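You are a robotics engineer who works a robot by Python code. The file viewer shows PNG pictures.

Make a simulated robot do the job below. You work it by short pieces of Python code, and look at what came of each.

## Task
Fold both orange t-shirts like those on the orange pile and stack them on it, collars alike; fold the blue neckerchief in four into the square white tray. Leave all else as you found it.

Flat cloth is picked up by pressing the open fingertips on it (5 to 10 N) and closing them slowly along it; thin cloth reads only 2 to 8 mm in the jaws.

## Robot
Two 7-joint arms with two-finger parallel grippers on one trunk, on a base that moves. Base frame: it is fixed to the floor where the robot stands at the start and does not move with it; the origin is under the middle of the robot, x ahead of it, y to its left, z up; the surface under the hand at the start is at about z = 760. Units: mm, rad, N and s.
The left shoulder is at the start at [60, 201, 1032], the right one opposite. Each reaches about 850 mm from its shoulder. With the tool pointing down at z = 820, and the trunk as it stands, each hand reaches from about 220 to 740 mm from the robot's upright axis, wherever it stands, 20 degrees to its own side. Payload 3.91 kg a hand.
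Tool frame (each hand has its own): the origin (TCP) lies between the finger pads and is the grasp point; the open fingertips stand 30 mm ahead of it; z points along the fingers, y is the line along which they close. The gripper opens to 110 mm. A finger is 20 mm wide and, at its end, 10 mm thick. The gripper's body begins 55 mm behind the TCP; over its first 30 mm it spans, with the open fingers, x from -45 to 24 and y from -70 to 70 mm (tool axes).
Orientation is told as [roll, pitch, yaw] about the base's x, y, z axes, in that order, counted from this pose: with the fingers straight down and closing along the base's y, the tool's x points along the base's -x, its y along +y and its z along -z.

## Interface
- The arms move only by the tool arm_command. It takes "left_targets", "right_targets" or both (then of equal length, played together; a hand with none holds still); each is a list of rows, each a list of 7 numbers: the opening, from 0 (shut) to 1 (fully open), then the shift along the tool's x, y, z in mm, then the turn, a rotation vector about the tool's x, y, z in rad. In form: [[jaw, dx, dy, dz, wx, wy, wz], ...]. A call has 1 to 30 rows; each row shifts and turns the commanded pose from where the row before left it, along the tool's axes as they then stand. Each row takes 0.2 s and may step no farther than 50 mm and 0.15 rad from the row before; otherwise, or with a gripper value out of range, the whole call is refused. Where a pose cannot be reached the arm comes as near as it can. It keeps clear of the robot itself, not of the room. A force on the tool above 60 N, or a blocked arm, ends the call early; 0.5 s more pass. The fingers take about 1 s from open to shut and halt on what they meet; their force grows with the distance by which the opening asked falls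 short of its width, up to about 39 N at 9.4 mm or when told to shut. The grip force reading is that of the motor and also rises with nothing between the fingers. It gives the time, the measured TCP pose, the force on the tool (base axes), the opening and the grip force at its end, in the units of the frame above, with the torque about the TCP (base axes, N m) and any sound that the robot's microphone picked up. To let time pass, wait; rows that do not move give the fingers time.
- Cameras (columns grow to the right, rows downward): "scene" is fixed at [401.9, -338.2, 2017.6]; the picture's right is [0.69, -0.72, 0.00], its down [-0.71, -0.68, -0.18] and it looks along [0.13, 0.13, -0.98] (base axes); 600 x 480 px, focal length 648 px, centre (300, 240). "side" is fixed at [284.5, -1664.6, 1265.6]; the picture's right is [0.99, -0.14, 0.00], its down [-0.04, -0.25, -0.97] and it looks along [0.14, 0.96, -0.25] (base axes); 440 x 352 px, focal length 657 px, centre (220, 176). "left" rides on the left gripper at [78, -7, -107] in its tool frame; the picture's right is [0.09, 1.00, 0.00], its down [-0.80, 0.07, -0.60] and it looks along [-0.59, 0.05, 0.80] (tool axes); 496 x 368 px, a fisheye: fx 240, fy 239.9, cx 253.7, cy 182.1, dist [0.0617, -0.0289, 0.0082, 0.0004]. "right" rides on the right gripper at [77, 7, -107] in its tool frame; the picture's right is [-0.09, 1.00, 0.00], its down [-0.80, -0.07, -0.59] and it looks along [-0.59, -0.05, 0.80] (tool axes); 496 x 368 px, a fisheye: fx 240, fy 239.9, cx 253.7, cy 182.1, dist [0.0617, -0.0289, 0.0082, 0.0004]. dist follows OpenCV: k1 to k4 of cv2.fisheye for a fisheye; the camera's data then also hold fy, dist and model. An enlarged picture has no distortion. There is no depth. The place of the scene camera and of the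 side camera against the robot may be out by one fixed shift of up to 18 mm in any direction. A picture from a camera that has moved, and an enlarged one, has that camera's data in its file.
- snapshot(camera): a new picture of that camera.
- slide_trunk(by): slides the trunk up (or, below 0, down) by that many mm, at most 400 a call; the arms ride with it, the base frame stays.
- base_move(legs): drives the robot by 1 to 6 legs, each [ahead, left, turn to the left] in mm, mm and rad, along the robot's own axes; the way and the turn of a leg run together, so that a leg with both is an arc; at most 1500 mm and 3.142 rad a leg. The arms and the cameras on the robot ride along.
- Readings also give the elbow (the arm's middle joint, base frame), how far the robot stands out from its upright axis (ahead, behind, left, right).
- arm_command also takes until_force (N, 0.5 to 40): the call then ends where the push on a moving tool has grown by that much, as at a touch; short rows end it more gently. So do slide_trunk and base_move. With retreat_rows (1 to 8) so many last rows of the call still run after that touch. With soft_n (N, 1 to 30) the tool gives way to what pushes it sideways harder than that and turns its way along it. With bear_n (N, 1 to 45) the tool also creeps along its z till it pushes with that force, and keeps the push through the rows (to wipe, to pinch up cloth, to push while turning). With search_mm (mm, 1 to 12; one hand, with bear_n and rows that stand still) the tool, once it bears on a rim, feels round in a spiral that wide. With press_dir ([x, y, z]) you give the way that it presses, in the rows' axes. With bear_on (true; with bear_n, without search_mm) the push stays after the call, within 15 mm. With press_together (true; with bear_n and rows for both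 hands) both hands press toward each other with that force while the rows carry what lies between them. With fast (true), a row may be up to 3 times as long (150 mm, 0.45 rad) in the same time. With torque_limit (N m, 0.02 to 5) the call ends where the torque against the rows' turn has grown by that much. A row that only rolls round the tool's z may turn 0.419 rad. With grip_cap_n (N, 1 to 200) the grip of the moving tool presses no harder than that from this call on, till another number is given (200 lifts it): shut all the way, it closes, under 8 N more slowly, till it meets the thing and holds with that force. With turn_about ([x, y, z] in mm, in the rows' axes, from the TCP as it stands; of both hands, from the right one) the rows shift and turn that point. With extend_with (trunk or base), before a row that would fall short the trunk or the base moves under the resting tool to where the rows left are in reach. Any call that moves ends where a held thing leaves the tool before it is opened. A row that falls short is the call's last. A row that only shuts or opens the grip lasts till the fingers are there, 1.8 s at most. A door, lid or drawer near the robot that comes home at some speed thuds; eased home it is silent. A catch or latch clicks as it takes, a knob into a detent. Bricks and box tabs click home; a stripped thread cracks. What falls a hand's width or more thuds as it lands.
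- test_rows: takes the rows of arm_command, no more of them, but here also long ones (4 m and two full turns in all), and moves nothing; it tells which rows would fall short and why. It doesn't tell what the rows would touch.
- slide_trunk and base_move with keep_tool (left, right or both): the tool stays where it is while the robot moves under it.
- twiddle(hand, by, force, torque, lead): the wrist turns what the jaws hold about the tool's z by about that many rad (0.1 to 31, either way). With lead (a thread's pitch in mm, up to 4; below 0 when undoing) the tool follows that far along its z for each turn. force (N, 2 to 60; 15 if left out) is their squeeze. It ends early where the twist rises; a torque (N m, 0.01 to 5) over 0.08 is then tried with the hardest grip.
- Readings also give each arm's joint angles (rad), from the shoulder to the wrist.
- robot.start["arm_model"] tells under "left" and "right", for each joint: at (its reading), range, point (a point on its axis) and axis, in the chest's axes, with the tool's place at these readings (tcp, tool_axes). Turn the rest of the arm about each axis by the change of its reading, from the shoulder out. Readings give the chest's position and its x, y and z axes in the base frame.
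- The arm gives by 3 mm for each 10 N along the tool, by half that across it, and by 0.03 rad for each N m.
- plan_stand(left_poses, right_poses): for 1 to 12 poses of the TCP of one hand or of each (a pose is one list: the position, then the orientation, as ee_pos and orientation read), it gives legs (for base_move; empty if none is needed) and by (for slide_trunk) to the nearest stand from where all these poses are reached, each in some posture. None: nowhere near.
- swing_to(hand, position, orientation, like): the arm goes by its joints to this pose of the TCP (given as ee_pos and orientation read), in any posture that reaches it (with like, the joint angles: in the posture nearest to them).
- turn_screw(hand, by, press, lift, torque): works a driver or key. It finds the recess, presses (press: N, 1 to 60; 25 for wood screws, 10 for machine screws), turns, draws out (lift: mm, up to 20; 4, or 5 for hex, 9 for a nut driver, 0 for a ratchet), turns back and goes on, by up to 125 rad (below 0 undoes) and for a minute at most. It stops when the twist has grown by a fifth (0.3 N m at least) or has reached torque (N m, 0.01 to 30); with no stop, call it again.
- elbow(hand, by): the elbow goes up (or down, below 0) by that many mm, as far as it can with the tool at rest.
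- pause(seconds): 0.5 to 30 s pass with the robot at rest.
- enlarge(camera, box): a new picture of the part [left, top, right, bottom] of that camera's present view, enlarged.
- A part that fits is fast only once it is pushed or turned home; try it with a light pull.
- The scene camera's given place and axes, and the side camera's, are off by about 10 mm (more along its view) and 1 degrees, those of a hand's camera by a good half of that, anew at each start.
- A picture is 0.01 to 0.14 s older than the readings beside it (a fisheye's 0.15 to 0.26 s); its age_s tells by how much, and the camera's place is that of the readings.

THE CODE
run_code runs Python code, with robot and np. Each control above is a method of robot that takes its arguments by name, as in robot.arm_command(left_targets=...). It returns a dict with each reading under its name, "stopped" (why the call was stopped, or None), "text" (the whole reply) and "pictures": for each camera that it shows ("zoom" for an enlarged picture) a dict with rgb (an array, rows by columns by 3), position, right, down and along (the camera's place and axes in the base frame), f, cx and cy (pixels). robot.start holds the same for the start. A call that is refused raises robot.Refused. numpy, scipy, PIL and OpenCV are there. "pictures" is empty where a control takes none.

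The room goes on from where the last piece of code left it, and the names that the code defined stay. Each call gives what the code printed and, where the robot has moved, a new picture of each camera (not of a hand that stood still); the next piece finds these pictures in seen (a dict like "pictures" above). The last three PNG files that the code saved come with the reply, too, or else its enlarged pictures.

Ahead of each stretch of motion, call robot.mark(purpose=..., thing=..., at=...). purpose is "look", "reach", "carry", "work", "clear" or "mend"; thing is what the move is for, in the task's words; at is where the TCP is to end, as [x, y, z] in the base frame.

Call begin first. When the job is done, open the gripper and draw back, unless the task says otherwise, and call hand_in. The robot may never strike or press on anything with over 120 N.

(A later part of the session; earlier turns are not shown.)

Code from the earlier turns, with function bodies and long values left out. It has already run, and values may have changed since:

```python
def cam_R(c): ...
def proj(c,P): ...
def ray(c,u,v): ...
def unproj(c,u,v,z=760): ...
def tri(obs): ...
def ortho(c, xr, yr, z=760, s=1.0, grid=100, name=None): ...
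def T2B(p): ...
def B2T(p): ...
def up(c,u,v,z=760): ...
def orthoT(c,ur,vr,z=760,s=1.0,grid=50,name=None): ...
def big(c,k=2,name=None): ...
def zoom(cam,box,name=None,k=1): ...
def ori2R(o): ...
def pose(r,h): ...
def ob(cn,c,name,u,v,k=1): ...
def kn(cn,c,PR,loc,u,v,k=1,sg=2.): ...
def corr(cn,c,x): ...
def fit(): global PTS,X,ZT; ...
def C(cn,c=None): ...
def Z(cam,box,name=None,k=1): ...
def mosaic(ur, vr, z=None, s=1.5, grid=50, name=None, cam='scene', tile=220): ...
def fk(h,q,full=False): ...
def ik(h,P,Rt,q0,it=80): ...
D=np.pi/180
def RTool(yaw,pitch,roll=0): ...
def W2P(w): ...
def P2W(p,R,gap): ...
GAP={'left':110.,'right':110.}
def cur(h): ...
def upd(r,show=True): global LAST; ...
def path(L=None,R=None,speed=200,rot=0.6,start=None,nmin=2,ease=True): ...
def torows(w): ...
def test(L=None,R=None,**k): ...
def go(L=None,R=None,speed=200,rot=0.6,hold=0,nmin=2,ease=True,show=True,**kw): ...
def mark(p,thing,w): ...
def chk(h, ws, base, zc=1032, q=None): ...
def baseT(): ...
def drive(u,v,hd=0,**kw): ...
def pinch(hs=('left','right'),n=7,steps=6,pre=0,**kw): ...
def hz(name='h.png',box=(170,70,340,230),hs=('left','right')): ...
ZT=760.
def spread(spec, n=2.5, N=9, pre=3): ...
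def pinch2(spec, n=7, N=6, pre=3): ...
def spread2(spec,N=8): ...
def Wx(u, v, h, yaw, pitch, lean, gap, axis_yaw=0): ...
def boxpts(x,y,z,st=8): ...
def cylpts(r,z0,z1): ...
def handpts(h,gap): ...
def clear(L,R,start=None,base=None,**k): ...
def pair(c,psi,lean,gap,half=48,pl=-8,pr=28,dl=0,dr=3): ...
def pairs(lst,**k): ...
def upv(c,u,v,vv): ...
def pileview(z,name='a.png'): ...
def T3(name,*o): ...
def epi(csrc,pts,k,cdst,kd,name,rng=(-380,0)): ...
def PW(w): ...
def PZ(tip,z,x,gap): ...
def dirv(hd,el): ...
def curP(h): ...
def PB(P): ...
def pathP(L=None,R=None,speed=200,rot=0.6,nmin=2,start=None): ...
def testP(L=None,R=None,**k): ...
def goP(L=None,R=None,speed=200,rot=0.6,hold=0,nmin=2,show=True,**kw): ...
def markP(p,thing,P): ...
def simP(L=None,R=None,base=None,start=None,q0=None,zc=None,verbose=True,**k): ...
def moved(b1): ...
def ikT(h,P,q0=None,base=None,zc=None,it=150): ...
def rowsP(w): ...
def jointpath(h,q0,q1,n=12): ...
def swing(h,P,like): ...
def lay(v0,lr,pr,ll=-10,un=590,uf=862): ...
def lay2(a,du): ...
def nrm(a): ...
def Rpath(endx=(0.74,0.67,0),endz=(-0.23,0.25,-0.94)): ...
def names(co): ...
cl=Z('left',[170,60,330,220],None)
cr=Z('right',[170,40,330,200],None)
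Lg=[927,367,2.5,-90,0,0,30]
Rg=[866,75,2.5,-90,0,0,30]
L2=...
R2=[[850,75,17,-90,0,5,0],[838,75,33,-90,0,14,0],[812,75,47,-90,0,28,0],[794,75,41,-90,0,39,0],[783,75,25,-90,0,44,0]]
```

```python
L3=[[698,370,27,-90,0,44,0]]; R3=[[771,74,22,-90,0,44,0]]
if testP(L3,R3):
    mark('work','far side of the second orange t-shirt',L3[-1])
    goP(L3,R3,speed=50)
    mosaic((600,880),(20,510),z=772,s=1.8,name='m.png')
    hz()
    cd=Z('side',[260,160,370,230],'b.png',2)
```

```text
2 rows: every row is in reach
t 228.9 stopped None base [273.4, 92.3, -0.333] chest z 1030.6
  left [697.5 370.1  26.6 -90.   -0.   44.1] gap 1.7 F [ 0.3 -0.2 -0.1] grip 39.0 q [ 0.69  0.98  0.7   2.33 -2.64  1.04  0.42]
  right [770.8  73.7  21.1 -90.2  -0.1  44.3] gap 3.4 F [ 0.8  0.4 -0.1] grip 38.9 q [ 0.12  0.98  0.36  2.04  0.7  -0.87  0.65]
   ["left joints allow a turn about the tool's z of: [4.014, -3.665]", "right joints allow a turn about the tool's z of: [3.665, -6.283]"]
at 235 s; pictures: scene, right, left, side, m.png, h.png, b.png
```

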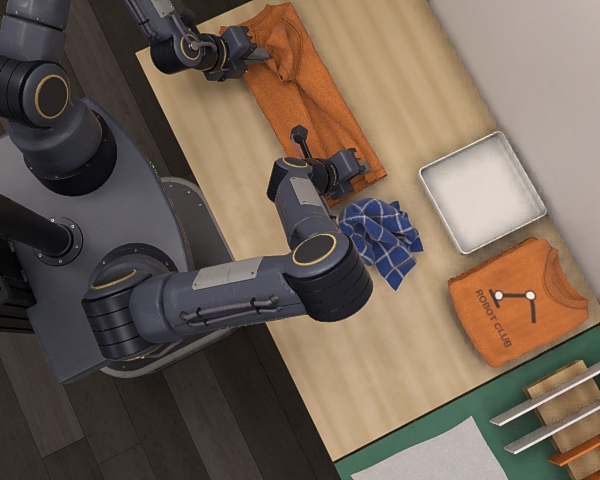

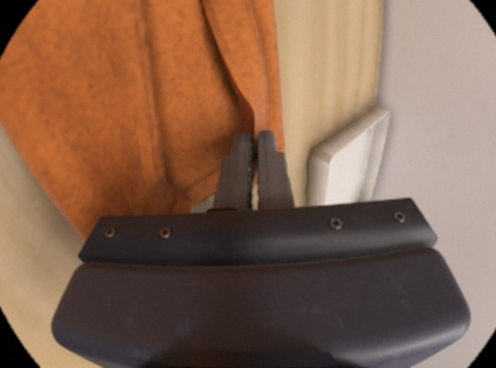

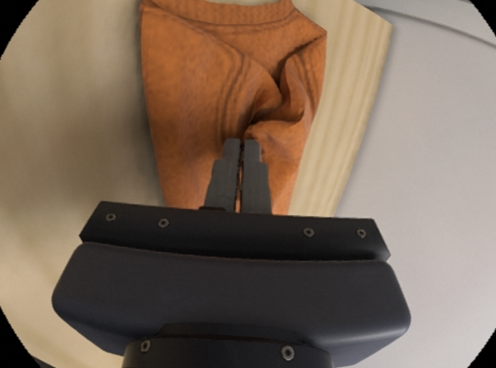

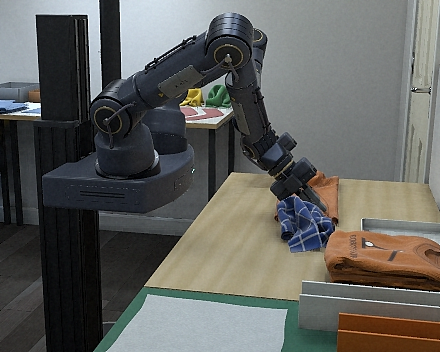

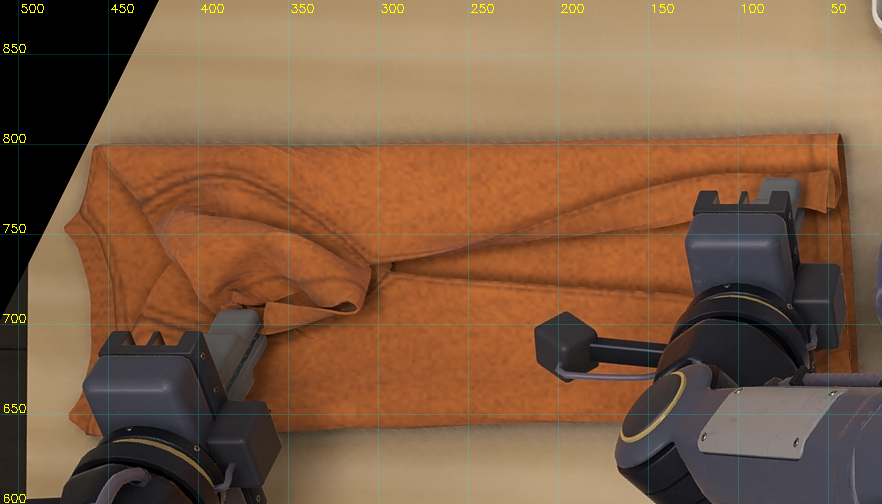

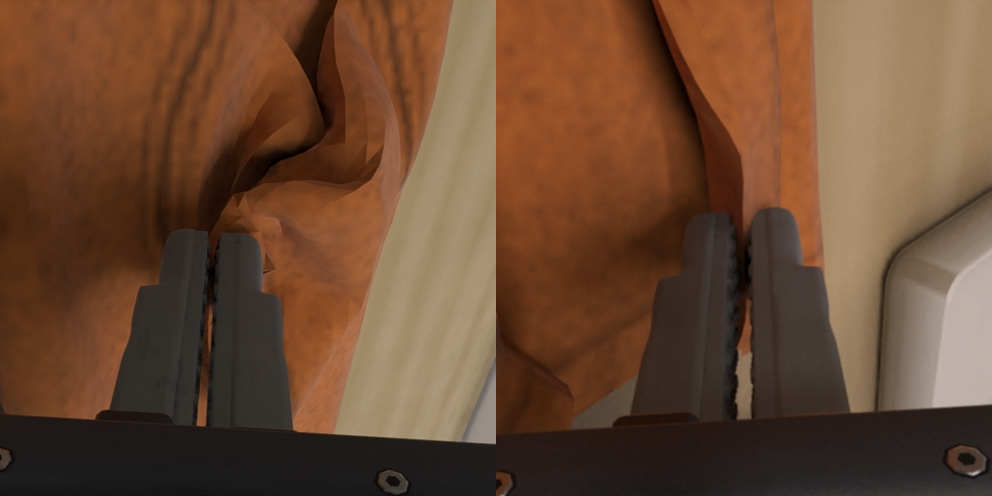

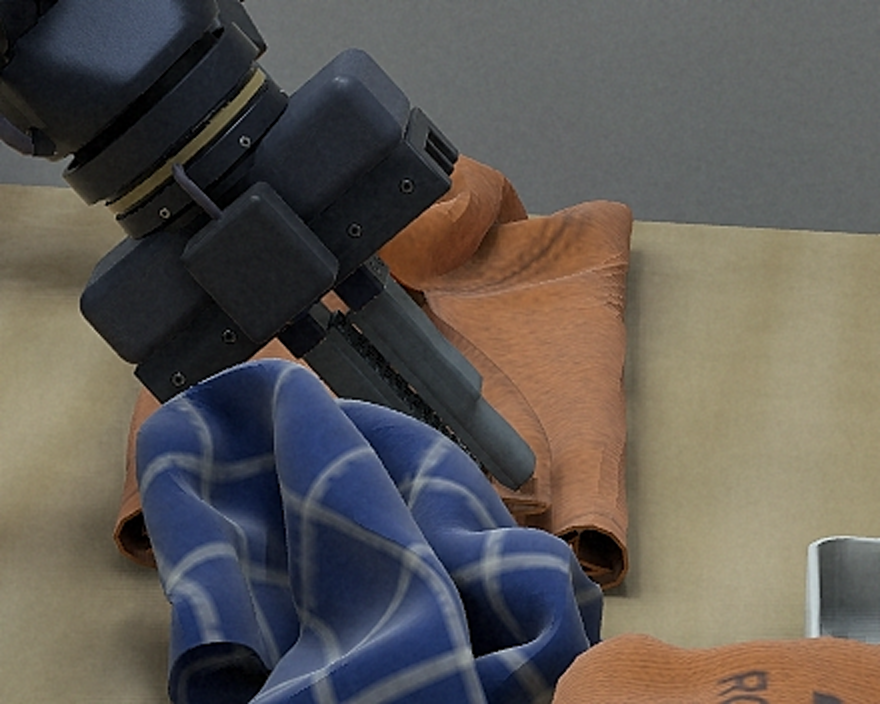

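```python
La=[697,370,29,-90,0,44,20]; Ra=[770,74,24,-90,0,44,20]
Lb=[672,372,85,-90,0,25,8]; Rb=[745,80,75,-90,0,25,8]
Lm=[680,370,48,-90,0,42,22]; Rm=[752,74,44,-90,0,42,22]
if testP([La,Lm,Lb],[Ra,Rm,Rb]):
    mark('clear','far side of the second orange t-shirt',Lb)
    goP([La],[Ra],hold=2,show=False)
    goP([Lm,Lb],[Rm,Rb],speed=110)
    mosaic((600,880),(20,510),z=775,s=1.8,name='m.png')
    cl=Z('left',[170,20,350,200],'a.png',2)
    cd=Z('side',[260,160,370,230],'b.png',2)
```

```text
5 rows: every row is in reach
t 242.8 stopped None base [273.4, 92.3, -0.333] chest z 1031.8
  left [671.6 371.3  84.9 -90.2  -0.   24.9] gap 7.5 F [ 0.1 -0.1 -0.1] grip 0.1 q [ 0.58  0.61  0.79  2.23 -1.67  0.74 -0.14]
  right [745.5  80.3  75.1 -90.2   0.1  24.7] gap 14.6 F [ 0.6 -0.2 -0.2] grip 0.1 q [ 0.01  0.75  0.37  1.92  1.68 -0.66 -0.14]
   ["left joints allow a turn about the tool's z of: [2.793, -3.142]", "right joints allow a turn about the tool's z of: [4.014, -2.793]"]
at 243 s; pictures: scene, right, left, side, m.png, a.png, b.png
```

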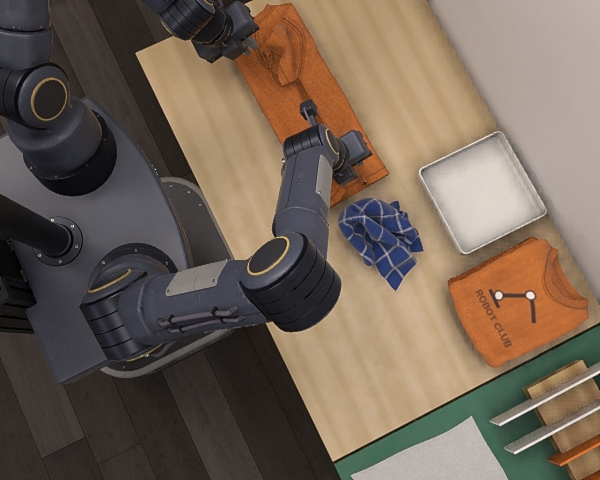

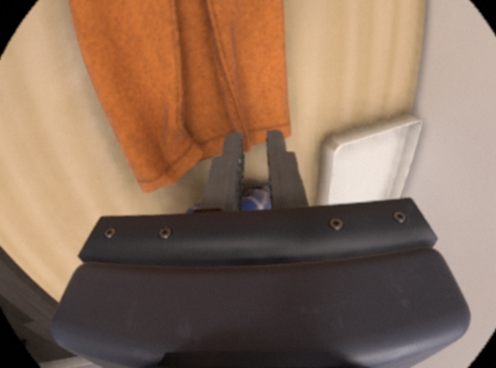

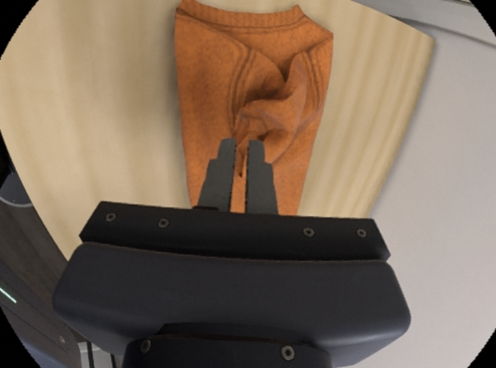

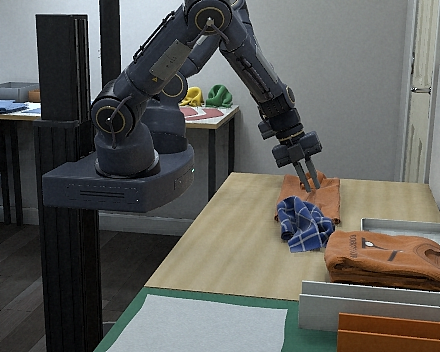

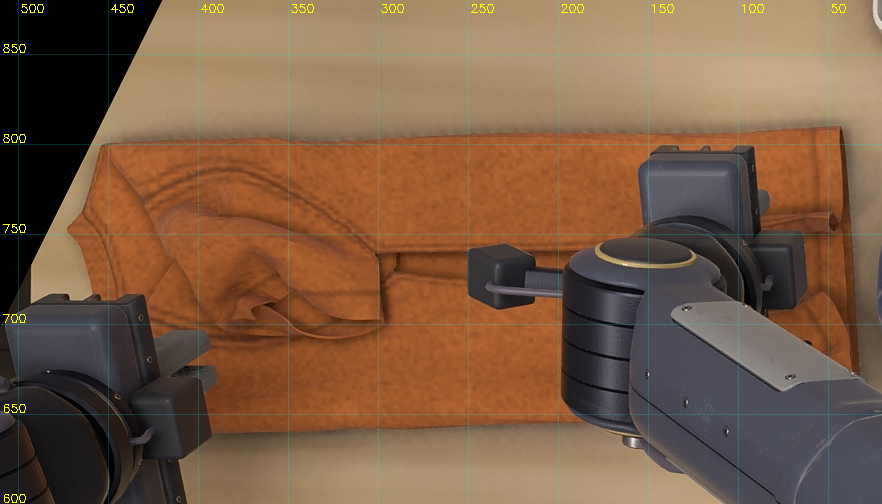

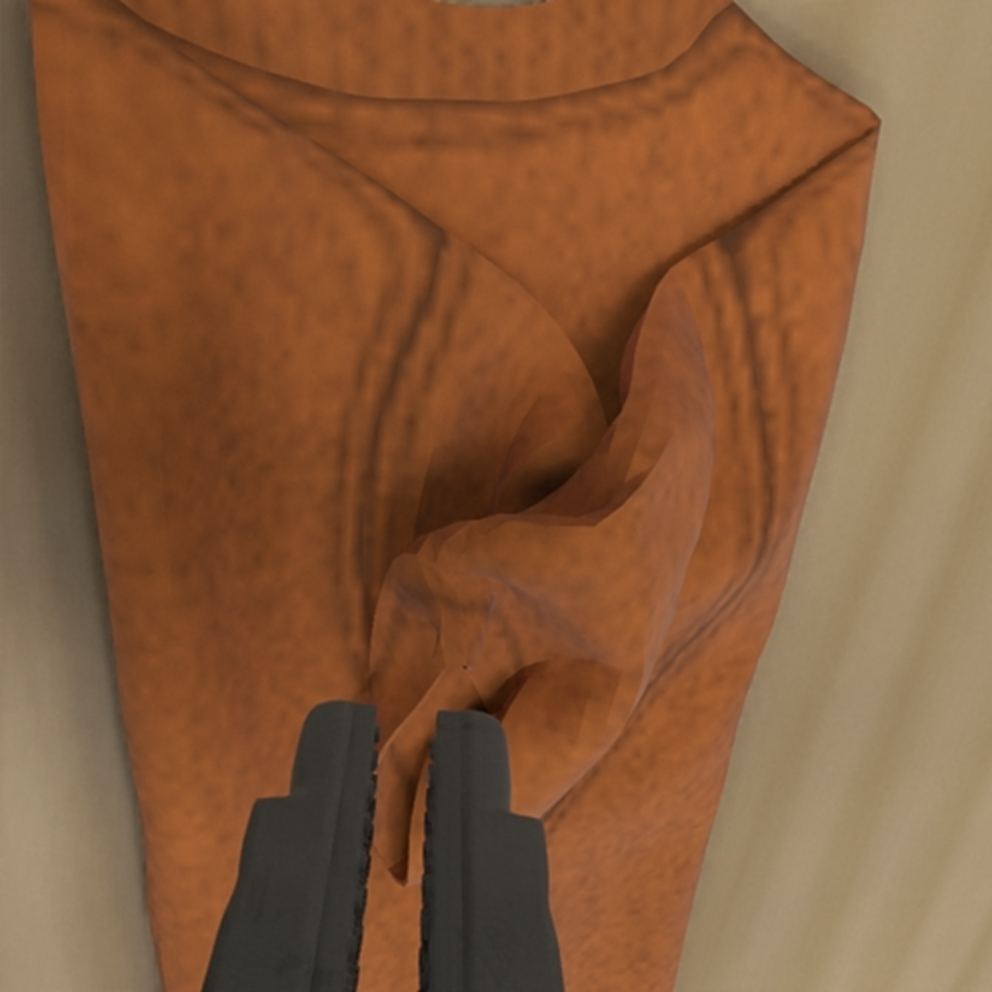

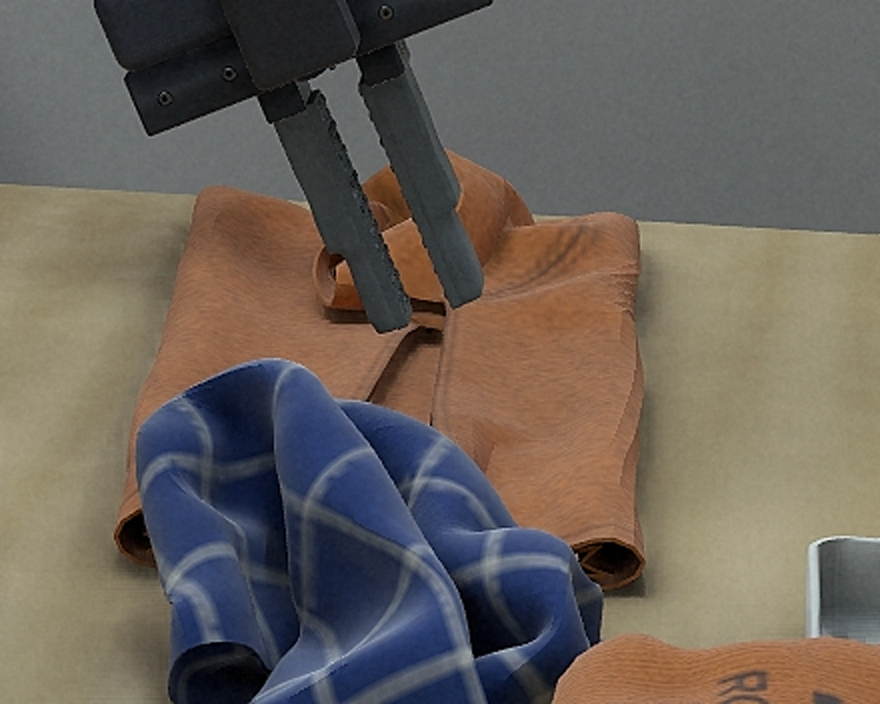

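```python
import dis
dis.dis(spread2)
cr=Z('right',[170,20,330,180],'b.png',2)
cs=Z('scene',[235,0,325,90],'c.png',1.6)
```

```text
2            RESUME                   0

   3            BUILD_MAP                0
                STORE_FAST               2 (rows)

   4            LOAD_FAST                0 (spec)
                LOAD_ATTR                1 (items + NULL|self)
                CALL                     0
                GET_ITER
        L1:     FOR_ITER               147 (to L8)
                UNPACK_SEQUENCE          2
                STORE_FAST               3 (h)
                UNPACK_SEQUENCE          2
                STORE_FAST_STORE_FAST   69 (g, sg)

   5            LOAD_GLOBAL              2 (GAP)
                LOAD_FAST                3 (h)
                BINARY_SUBSCR
                STORE_FAST               6 (g0)
                LOAD_GLOBAL              4 (np)
                LOAD_ATTR                7 (linspace + NULL|self)
                LOAD_FAST_LOAD_FAST    100 (g0, g)
                LOAD_FAST                1 (N)
                LOAD_CONST               1 (1)
                BINARY_OP                0 (+)
                CALL                     3
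                LOAD_CONST               1 (1)
                LOAD_CONST               0 (None)
                BINARY_SLICE
                STORE_FAST_LOAD_FAST   117 (gs, sg)
                LOAD_FAST_LOAD_FAST     70 (g, g0)
                BINARY_OP               10 (-)
                BINARY_OP                5 (*)
                LOAD_CONST               2 (2)
                BINARY_OP               11 (/)
                LOAD_FAST                1 (N)
                BINARY_OP               11 (/)
                STORE_FAST               8 (dy)

   6            LOAD_GLOBAL              9 (range + NULL)
                LOAD_FAST                1 (N)
                LOAD_CONST               1 (1)
                BINARY_OP                0 (+)
                CALL                     1
                GET_ITER
                LOAD_FAST_AND_CLEAR      9 (i)
                SWAP                     2
        L2:     BUILD_LIST               0
                SWAP                     2
                GET_ITER
        L3:     FOR_ITER                59 (to L6)
                STORE_FAST               9 (i)
                LOAD_GLOBAL             11 (float + NULL)
                LOAD_FAST                7 (gs)
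                LOAD_GLOBAL             13 (min + NULL)
                LOAD_FAST_LOAD_FAST    145 (i, N)
                LOAD_CONST               1 (1)
                BINARY_OP               10 (-)
                CALL                     2
                BINARY_SUBSCR
                LOAD_CONST               3 (110)
                BINARY_OP               11 (/)
                CALL                     1
                LOAD_CONST               4 (0)
                LOAD_FAST                9 (i)
                LOAD_CONST               4 (0)
                COMPARE_OP             148 (bool(>))
                POP_JUMP_IF_FALSE       11 (to L4)
                LOAD_GLOBAL             11 (float + NULL)
                LOAD_FAST                8 (dy)
                CALL                     1
                JUMP_FORWARD             4 (to L5)
        L4:     LOAD_CONST               5 (0.3)
                LOAD_FAST                5 (sg)
                BINARY_OP                5 (*)
        L5:     LOAD_CONST               4 (0)
                LOAD_CONST               4 (0)
                LOAD_CONST               4 (0)
                LOAD_CONST               4 (0)
                BUILD_LIST               7
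                LIST_APPEND              2
                JUMP_BACKWARD           61 (to L3)
        L6:     END_FOR
                POP_TOP
        L7:     SWAP                     2
                STORE_FAST               9 (i)
                LOAD_FAST_LOAD_FAST     35 (rows, h)
                LOAD_CONST               6 ('_targets')
                BINARY_OP                0 (+)
                STORE_SUBSCR
                JUMP_BACKWARD          149 (to L1)

   4    L8:     END_FOR
                POP_TOP

   7            LOAD_GLOBAL             14 (robot)
                LOAD_ATTR               16 (arm_command)
                PUSH_NULL
                LOAD_CONST               7 (())
                BUILD_MAP                0
                LOAD_FAST                2 (rows)
                DICT_MERGE               1
                CALL_FUNCTION_EX         1
                STORE_FAST              10 (r)

   8            LOAD_FAST                0 (spec)
                GET_ITER
        L9:     FOR_ITER                17 (to L10)
                STORE_FAST_LOAD_FAST    48 (h, spec)
                LOAD_FAST                3 (h)
                BINARY_SUBSCR
                LOAD_CONST               4 (0)
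                BINARY_SUBSCR
                LOAD_GLOBAL              2 (GAP)
                LOAD_FAST                3 (h)
                STORE_SUBSCR
                JUMP_BACKWARD           19 (to L9)
       L10:     END_FOR
                POP_TOP

   9            LOAD_GLOBAL             19 (upd + NULL)
                LOAD_FAST               10 (r)
                CALL                     1
                RETURN_VALUE

  --   L11:     SWAP                     2
                POP_TOP

   6            SWAP                     2
                STORE_FAST               9 (i)
                RERAISE                  0
ExceptionTable:
  L2 to L7 -> L11 [3]
at 243 s; pictures: b.png, c.png
```

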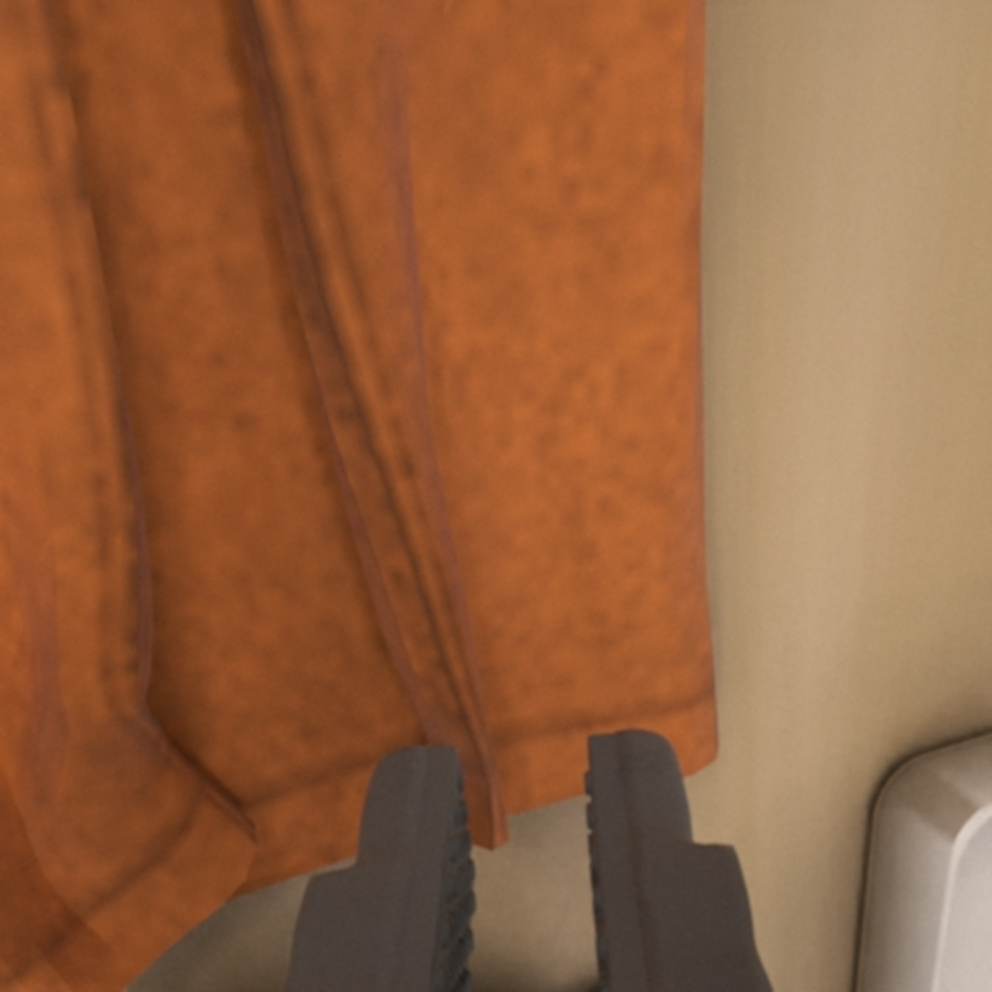

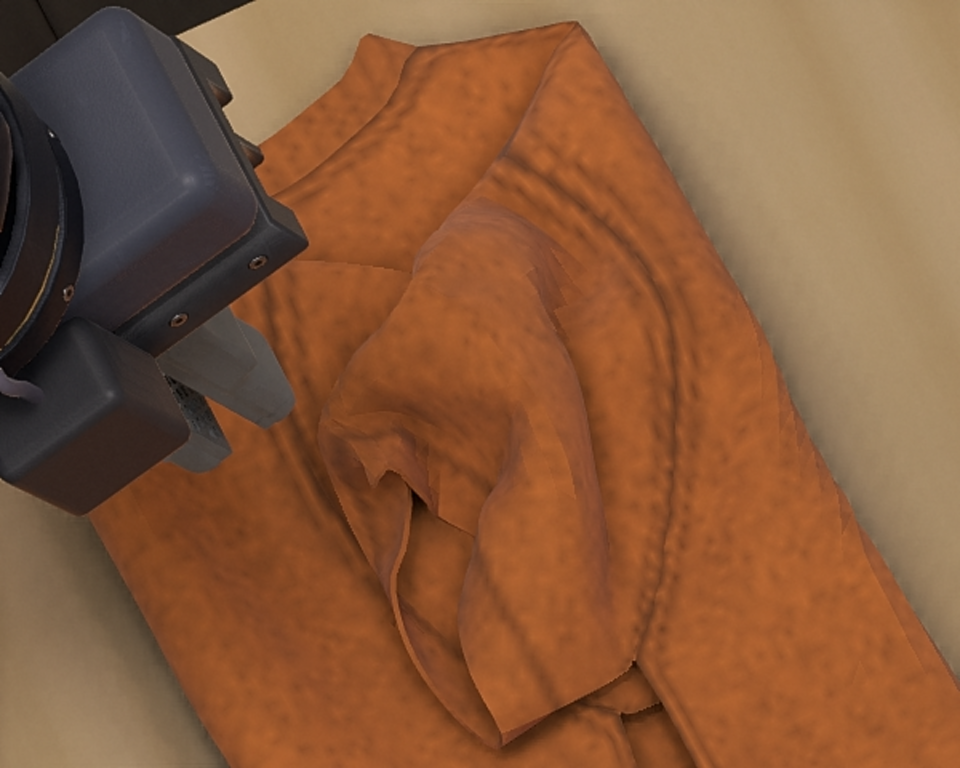

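```python
def press(hands,N=3.5,n=4):
    kw={h+'_targets':[[GAP[h]/110,0,0,0,0,0,0]]*n for h in hands}
    r=robot.arm_command(bear_n=N,**kw); upd(r); return r
La=[[760,378,80,-90,0,5,0],[779,378,45,-90,0,-4.5,0],[779,378,9,-90,0,-4.5,0]]
Ra=[[772,68,55,-90,0,5,0],[782,66,30,-90,0,-4.5,0],[782,66,6,-90,0,-4.5,0]]
if testP(La,Ra):
    mark('work','far sleeve and hem corner of the second orange t-shirt',La[-1])
    goP(La,Ra,speed=120,show=False)
    press(['left','right'])
    print(cur('left'),cur('right'))
    hz()
```

```text
7 rows: every row is in reach
t 246.4 stopped None base [273.4, 92.3, -0.333] chest z 1031.7
  left [778.9 378.7   7.6 -89.9   0.2  -4.2] gap 0.0 F [0.2 0.5 2.9] grip 30.5 q [ 0.42  1.12  0.72  1.35 -1.1   1.22 -0.95]
  right [781.8  65.9   6.  -89.9  -0.1  -4.1] gap 0.0 F [1.3 0.2 3.2] grip 30.4 q [ 0.16  1.13  0.51  1.3   2.23 -1.12 -0.88]
   ["left joints allow a turn about the tool's z of: [2.094, -5.061]", "right joints allow a turn about the tool's z of: [4.189, -2.269]"]
[778.86 378.65   7.58 -89.87   0.17  -4.18   0.  ] [781.78  65.91   5.98 -89.87  -0.11  -4.13   0.  ]
at 246 s; pictures: scene, right, left, side, h.png
```

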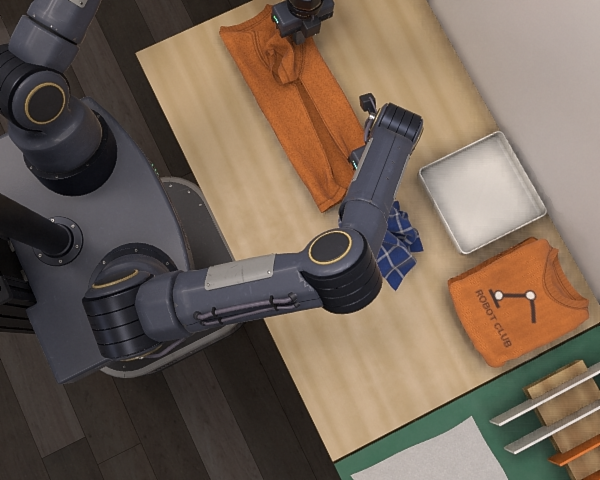

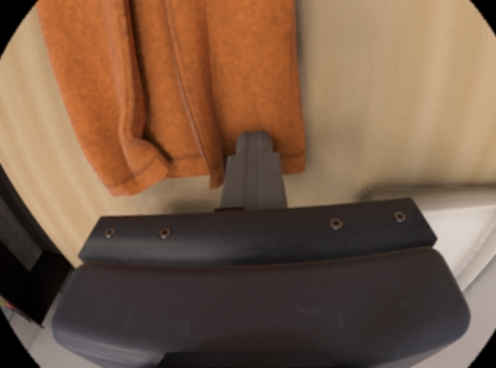

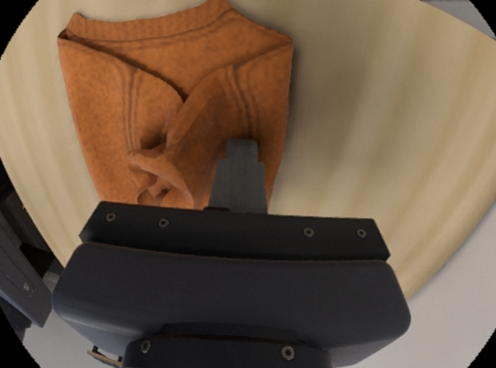

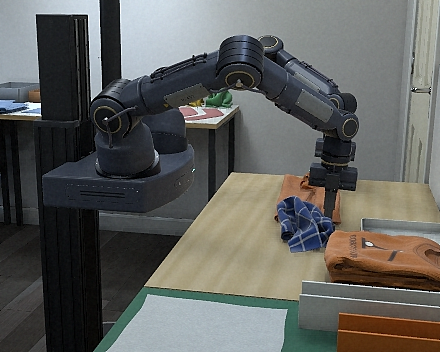

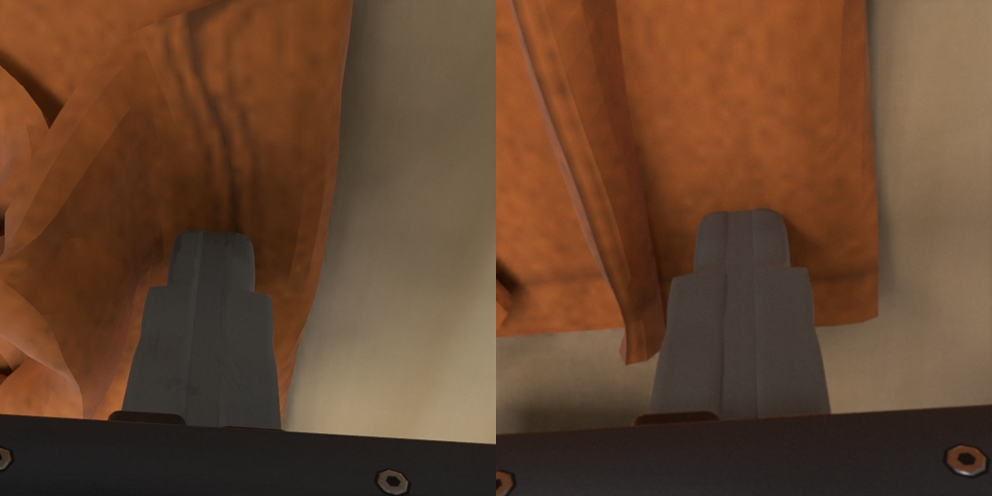

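```python
spread2({'left':(108,-1),'right':(52,-1)})
hz()
mosaic((600,880),(20,510),z=775,s=1.8,name='m.png')
```

```text
t 249.3 stopped None base [273.4, 92.3, -0.333] chest z 1031.6
  left [725.1 378.9  11.3 -89.9   0.2  -4.3] gap 108.5 F [0.6 0.1 0.7] grip 0.7 q [ 0.48  1.01  0.71  1.59 -1.1   1.13 -0.84]
  right [756.7  65.8   8.  -89.9  -0.1  -4.1] gap 52.0 F [0.7 0.1 2.9] grip 0.0 q [ 0.17  1.08  0.51  1.42  2.22 -1.08 -0.83]
   ["left joints allow a turn about the tool's z of: [2.269, -5.236]", "right joints allow a turn about the tool's z of: [4.189, -2.269]"]
at 249 s; pictures: scene, right, left, side, h.png, m.png
```

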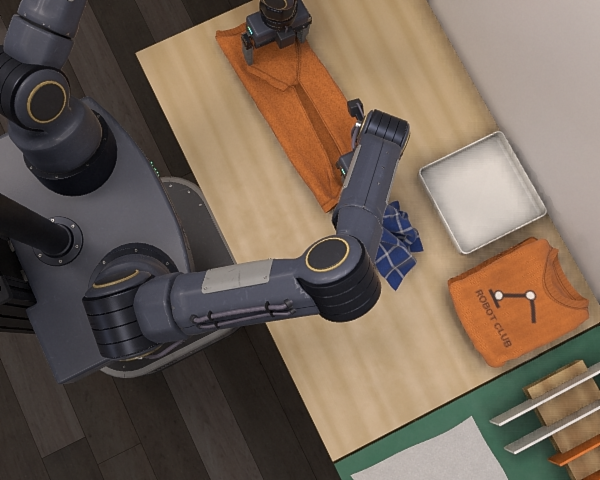

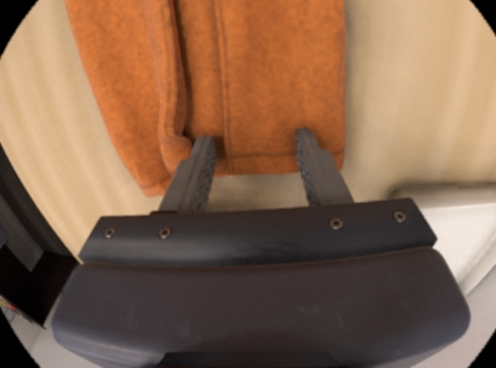

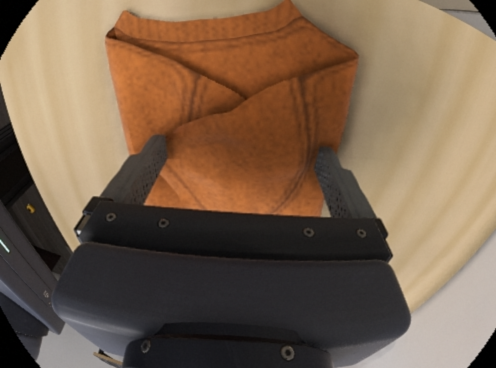

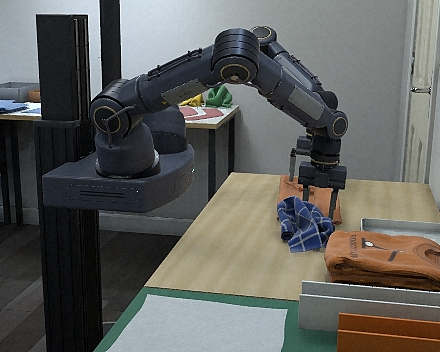

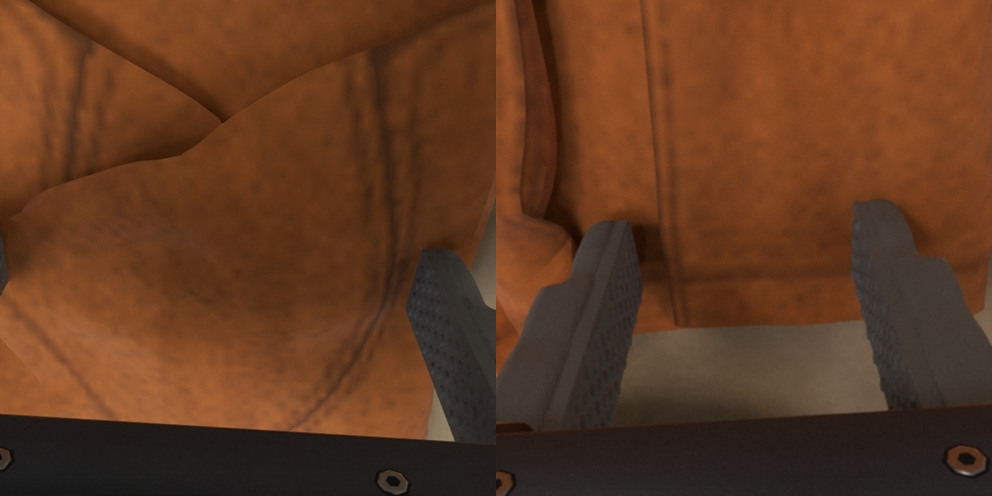

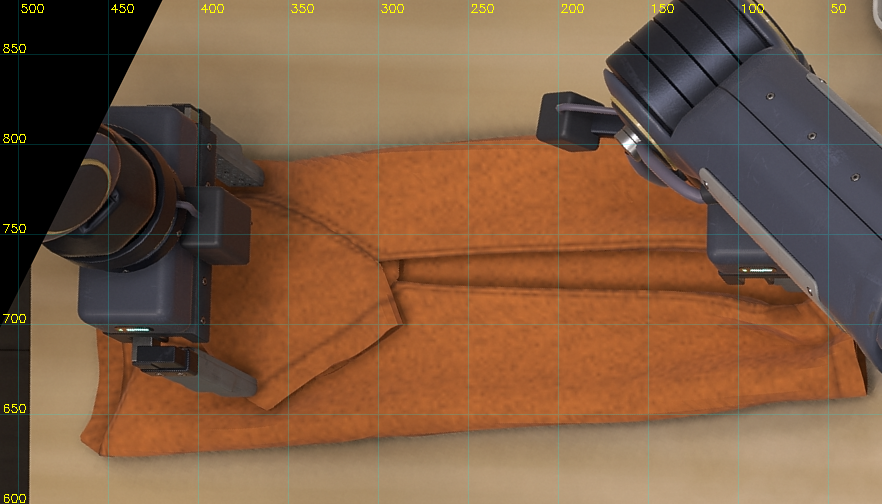

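```python
print(pair((735,55,50),4,0,34)); print(pair((735,55,50),4,30,34))
Lh,Rh=pair((733,58,55),4,0,34,half=46)
LL=[[728,372,50,-88,0,-2,100],[765,270,120,-50,-4,0,60],[782,130,100,-10,-8,0,36],Lh]
RR=[[755,66,45,-88,0,-2,50],[690,55,110,-50,12,0,42],[680,50,90,-10,25,0,36],Rh]
simP(LL,RR); print(testP(LL,RR))
```

```text
([np.float64(782.8830744124716), np.float64(58.348310739718016), 50, np.float64(4.0), np.float64(-7.999999999999998), np.float64(0.0), 34], [np.float64(687.1169255875284), np.float64(51.651689260281984), 53, np.float64(4.000000000000001), np.float64(28.0), np.float64(3.975693351829396e-16), 34])
([np.float64(782.8830744124716), np.float64(58.348310739718016), 50, np.float64(-0.019590873545780405), np.float64(-6.922543662383762), np.float64(-30.243221078808123), 34], [np.float64(687.1169255875284), np.float64(51.651689260281984), 53, np.float64(18.887975603633322), np.float64(23.98981854624878), np.float64(-33.18025636020292), 34])
hands 26 arms 82 errL 0 errR 0 low 84 maxu 868 qL [-0.36  1.45  0.54  0.68 -0.76  1.45  0.86] qR [ 0.25  0.74  0.55  2.19  1.25 -0.72 -1.42]
17 rows: every row is in reach
True
at 249 s; pictures: scene, side
```

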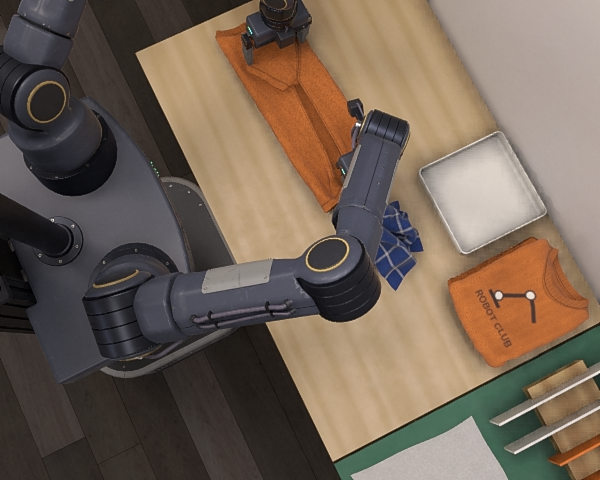

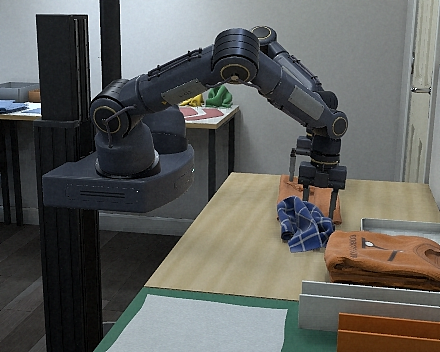

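```python
Lh,Rh=pair((734,58,52),4,0,34,half=48)
LL[-1]=Lh; RR[-1]=Rh
def ax(s,c0=(734,58),psi=4): return (c0[0]-np.sin(psi*D)*s, c0[1]+np.cos(psi*D)*s)
HF=[((*ax(0),6),4,0,34),((*ax(40),70),4,8,0),((*ax(120),140),4,20,0),((*ax(200),158),4,30,0),((*ax(280),115),4,38,0),((*ax(335),38),4,42,0)]
l2,r2=pairs(HF,half=48)
simP(LL+l2,RR+r2)
if testP(LL,RR):
    mark('reach','hem of the second orange t-shirt',Lh)
    goP(LL,RR,speed=220,rot=0.7)
    mosaic((600,880),(20,510),z=772,s=1.8,name='m.png')
    cl=Z('left',[130,30,330,210],None); cr=Z('right',[150,30,350,210],None)
    orthoT(cl,(700,840),(0,140),ZT+8,5,10,'a.png')
    orthoT(cr,(630,770),(0,140),ZT+8,5,10,'b.png')
```

```text
hands 29 arms 26 errL 0 errR 0 low 48 maxu 868 qL [ 0.81  1.16  0.88  1.25 -0.47  1.21  0.  ] qR [-0.91  1.7   0.46  0.74  1.74 -1.72 -1.91]
17 rows: every row is in reach
t 253.8 stopped None base [273.4, 92.3, -0.333] chest z 1032.0
  left [781.5  61.1  50.6   4.3  -8.1   0.5] gap 33.3 F [-0.   0.3  0.2] grip 0.1 q [-0.37  1.46  0.54  0.65 -0.77  1.47  0.86]
  right [685.4  54.7  54.3   4.   27.6   0.1] gap 34.0 F [ 0.4 -0.3  0.4] grip 0.2 q [ 0.25  0.74  0.54  2.2   1.24 -0.71 -1.41]
   ["left joints allow a turn about the tool's z of: [3.84, -2.269]", "right joints allow a turn about the tool's z of: [5.236, -4.887]"]
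at 254 s; pictures: scene, right, left, side, m.png, a.png, b.png
```

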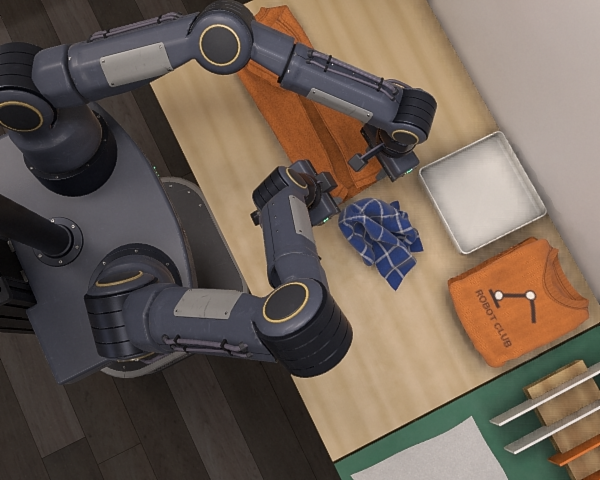

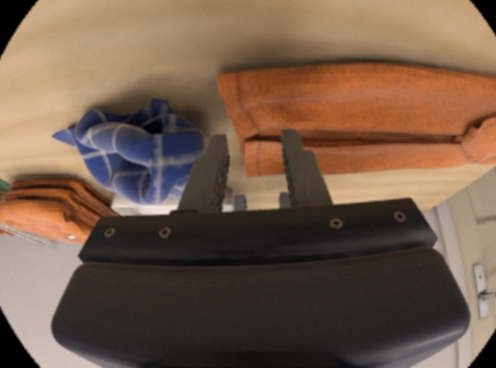

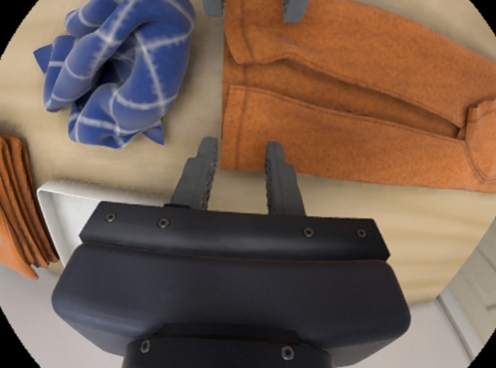

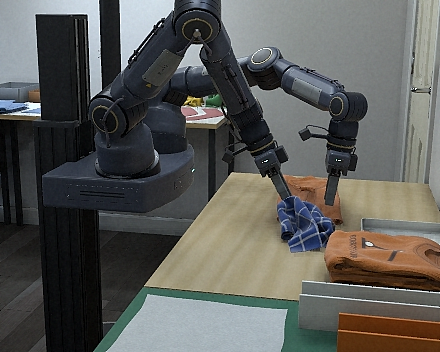

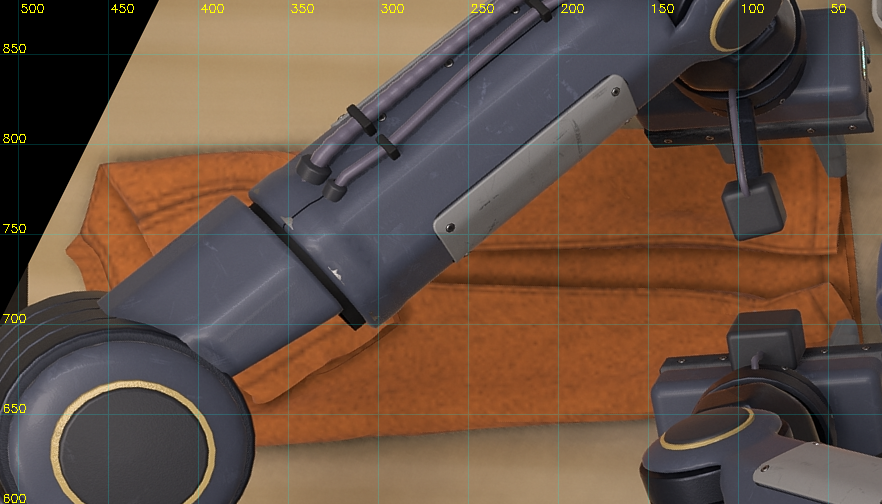

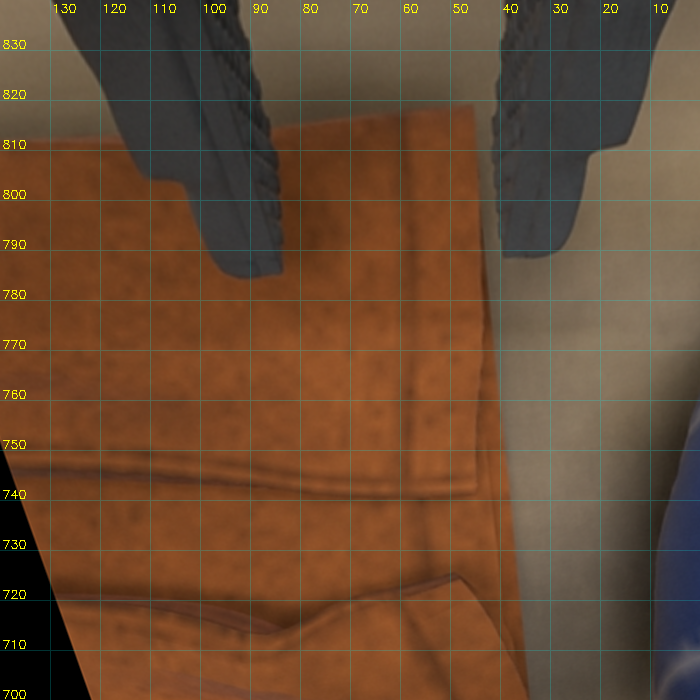

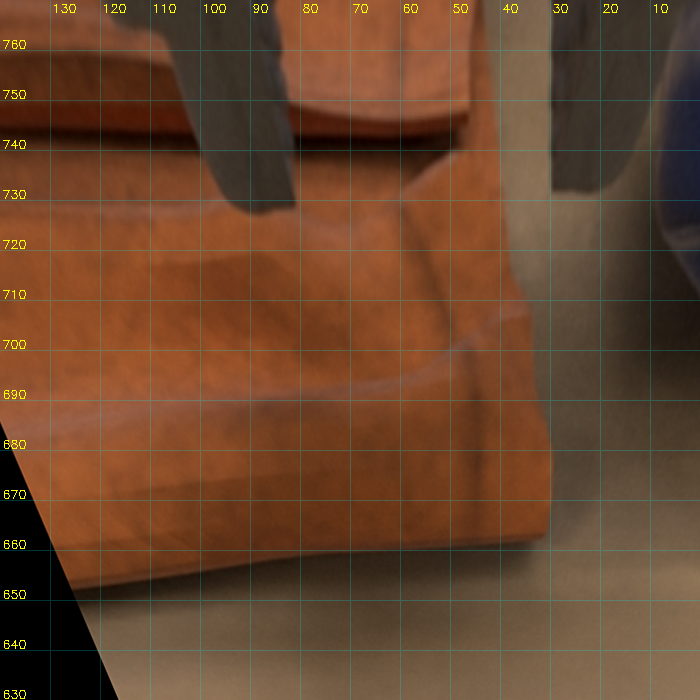

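```python
Lg,Rg=pair((734,62,6.5),6,0,34,half=48)
if testP([Lg],[Rg]):
    mark('reach','hem of the second orange t-shirt',Lg)
    goP([Lg],[Rg],speed=70,show=False)
    pinch2({'left':1,'right':1},n=7,N=6)
    hz()
    print(cur('left'),cur('right'))
```

```text
3 rows: every row is in reach
t 258.2 stopped None base [273.4, 92.3, -0.333] chest z 1031.4
  left [780.3  81.5   5.7   5.9  -8.   -0.3] gap 3.1 F [-0.1 -1.9  7.7] grip 37.8 q [-0.29  1.47  0.51  0.76 -0.77  1.34  0.89]
  right [687.1  71.8   9.3   5.9  28.5  -0.4] gap 3.4 F [ 0.5 -2.4  7.7] grip 38.4 q [ 0.24  0.92  0.51  2.17  1.02 -0.79 -1.27]
   ["left joints allow a turn about the tool's z of: [4.014, -2.269]", "right joints allow a turn about the tool's z of: [5.236, -4.712]"]
[780.29  81.53   5.69   5.93  -8.02  -0.29   0.  ] [687.13  71.82   9.33   5.93  28.48  -0.4    0.  ]
at 258 s; pictures: scene, right, left, side, h.png
```

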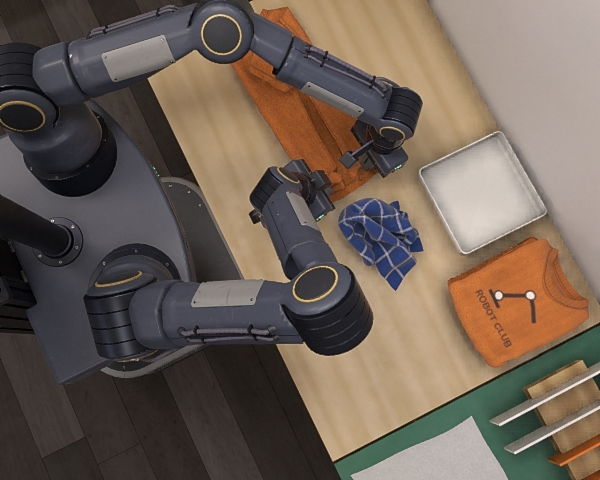

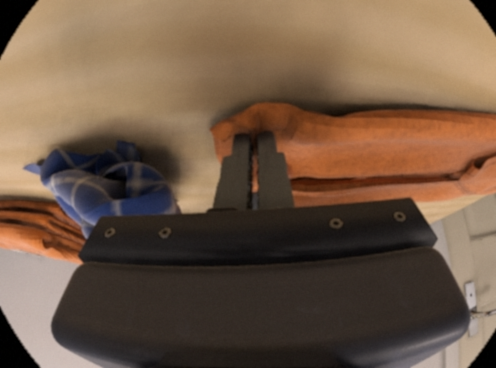

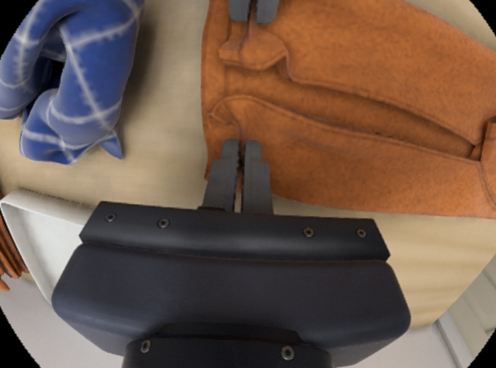

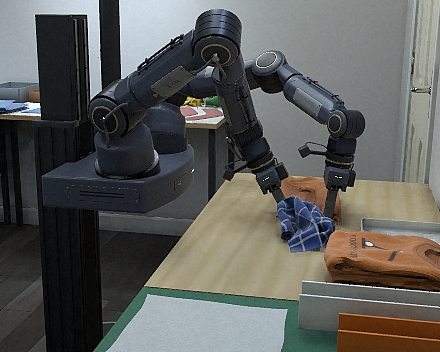

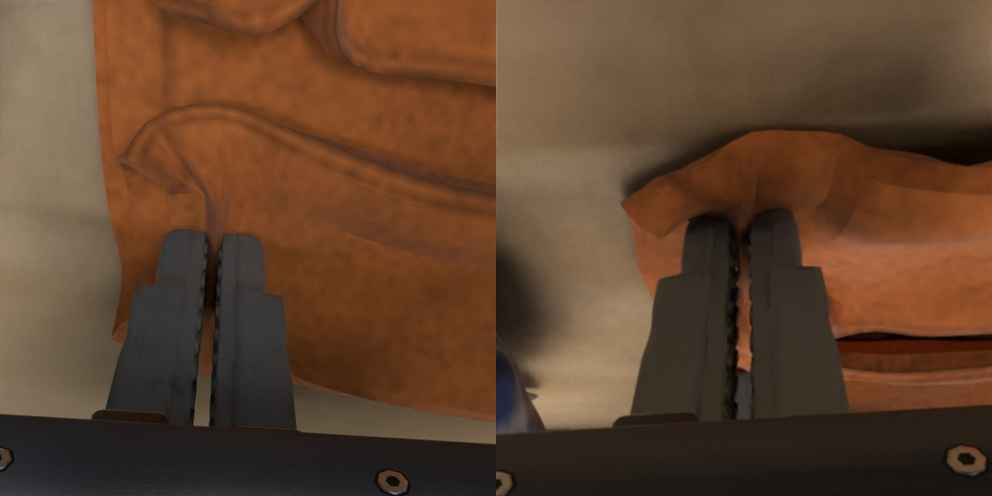

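```python
c0=(733.6,76.7)
def ax(s,psi=4): return (c0[0]-np.sin(psi*D)*s, c0[1]+np.cos(psi*D)*s)
l2,r2=pairs([((*ax(10),45),5.5,5,0)],half=47.5)
if testP(l2,r2):
    mark('work','hem of the second orange t-shirt',l2[-1])
    goP(l2,r2,speed=70)
    hz()
    cd=Z('side',[260,160,370,230],'b.png',2)
    Z('left',[120,0,340,200],'a.png',2)
```

```text
3 rows: every row is in reach
t 259.6 stopped None base [273.4, 92.3, -0.333] chest z 1031.3
  left [779.5  92.7  41.8   4.9  -8.2  -5. ] gap 3.1 F [0.  0.  0.1] grip 37.2 q [-0.23  1.35  0.54  0.89 -0.73  1.3   0.87]
  right [685.6  83.7  45.9   8.1  27.7  -5.2] gap 3.4 F [0.3 0.  0.3] grip 38.9 q [ 0.12  0.83  0.53  2.16  1.25 -0.84 -1.38]
   ["left joints allow a turn about the tool's z of: [4.014, -2.618]", "right joints allow a turn about the tool's z of: [5.061, -1.745]"]
at 260 s; pictures: scene, right, left, side, h.png, b.png, a.png
```

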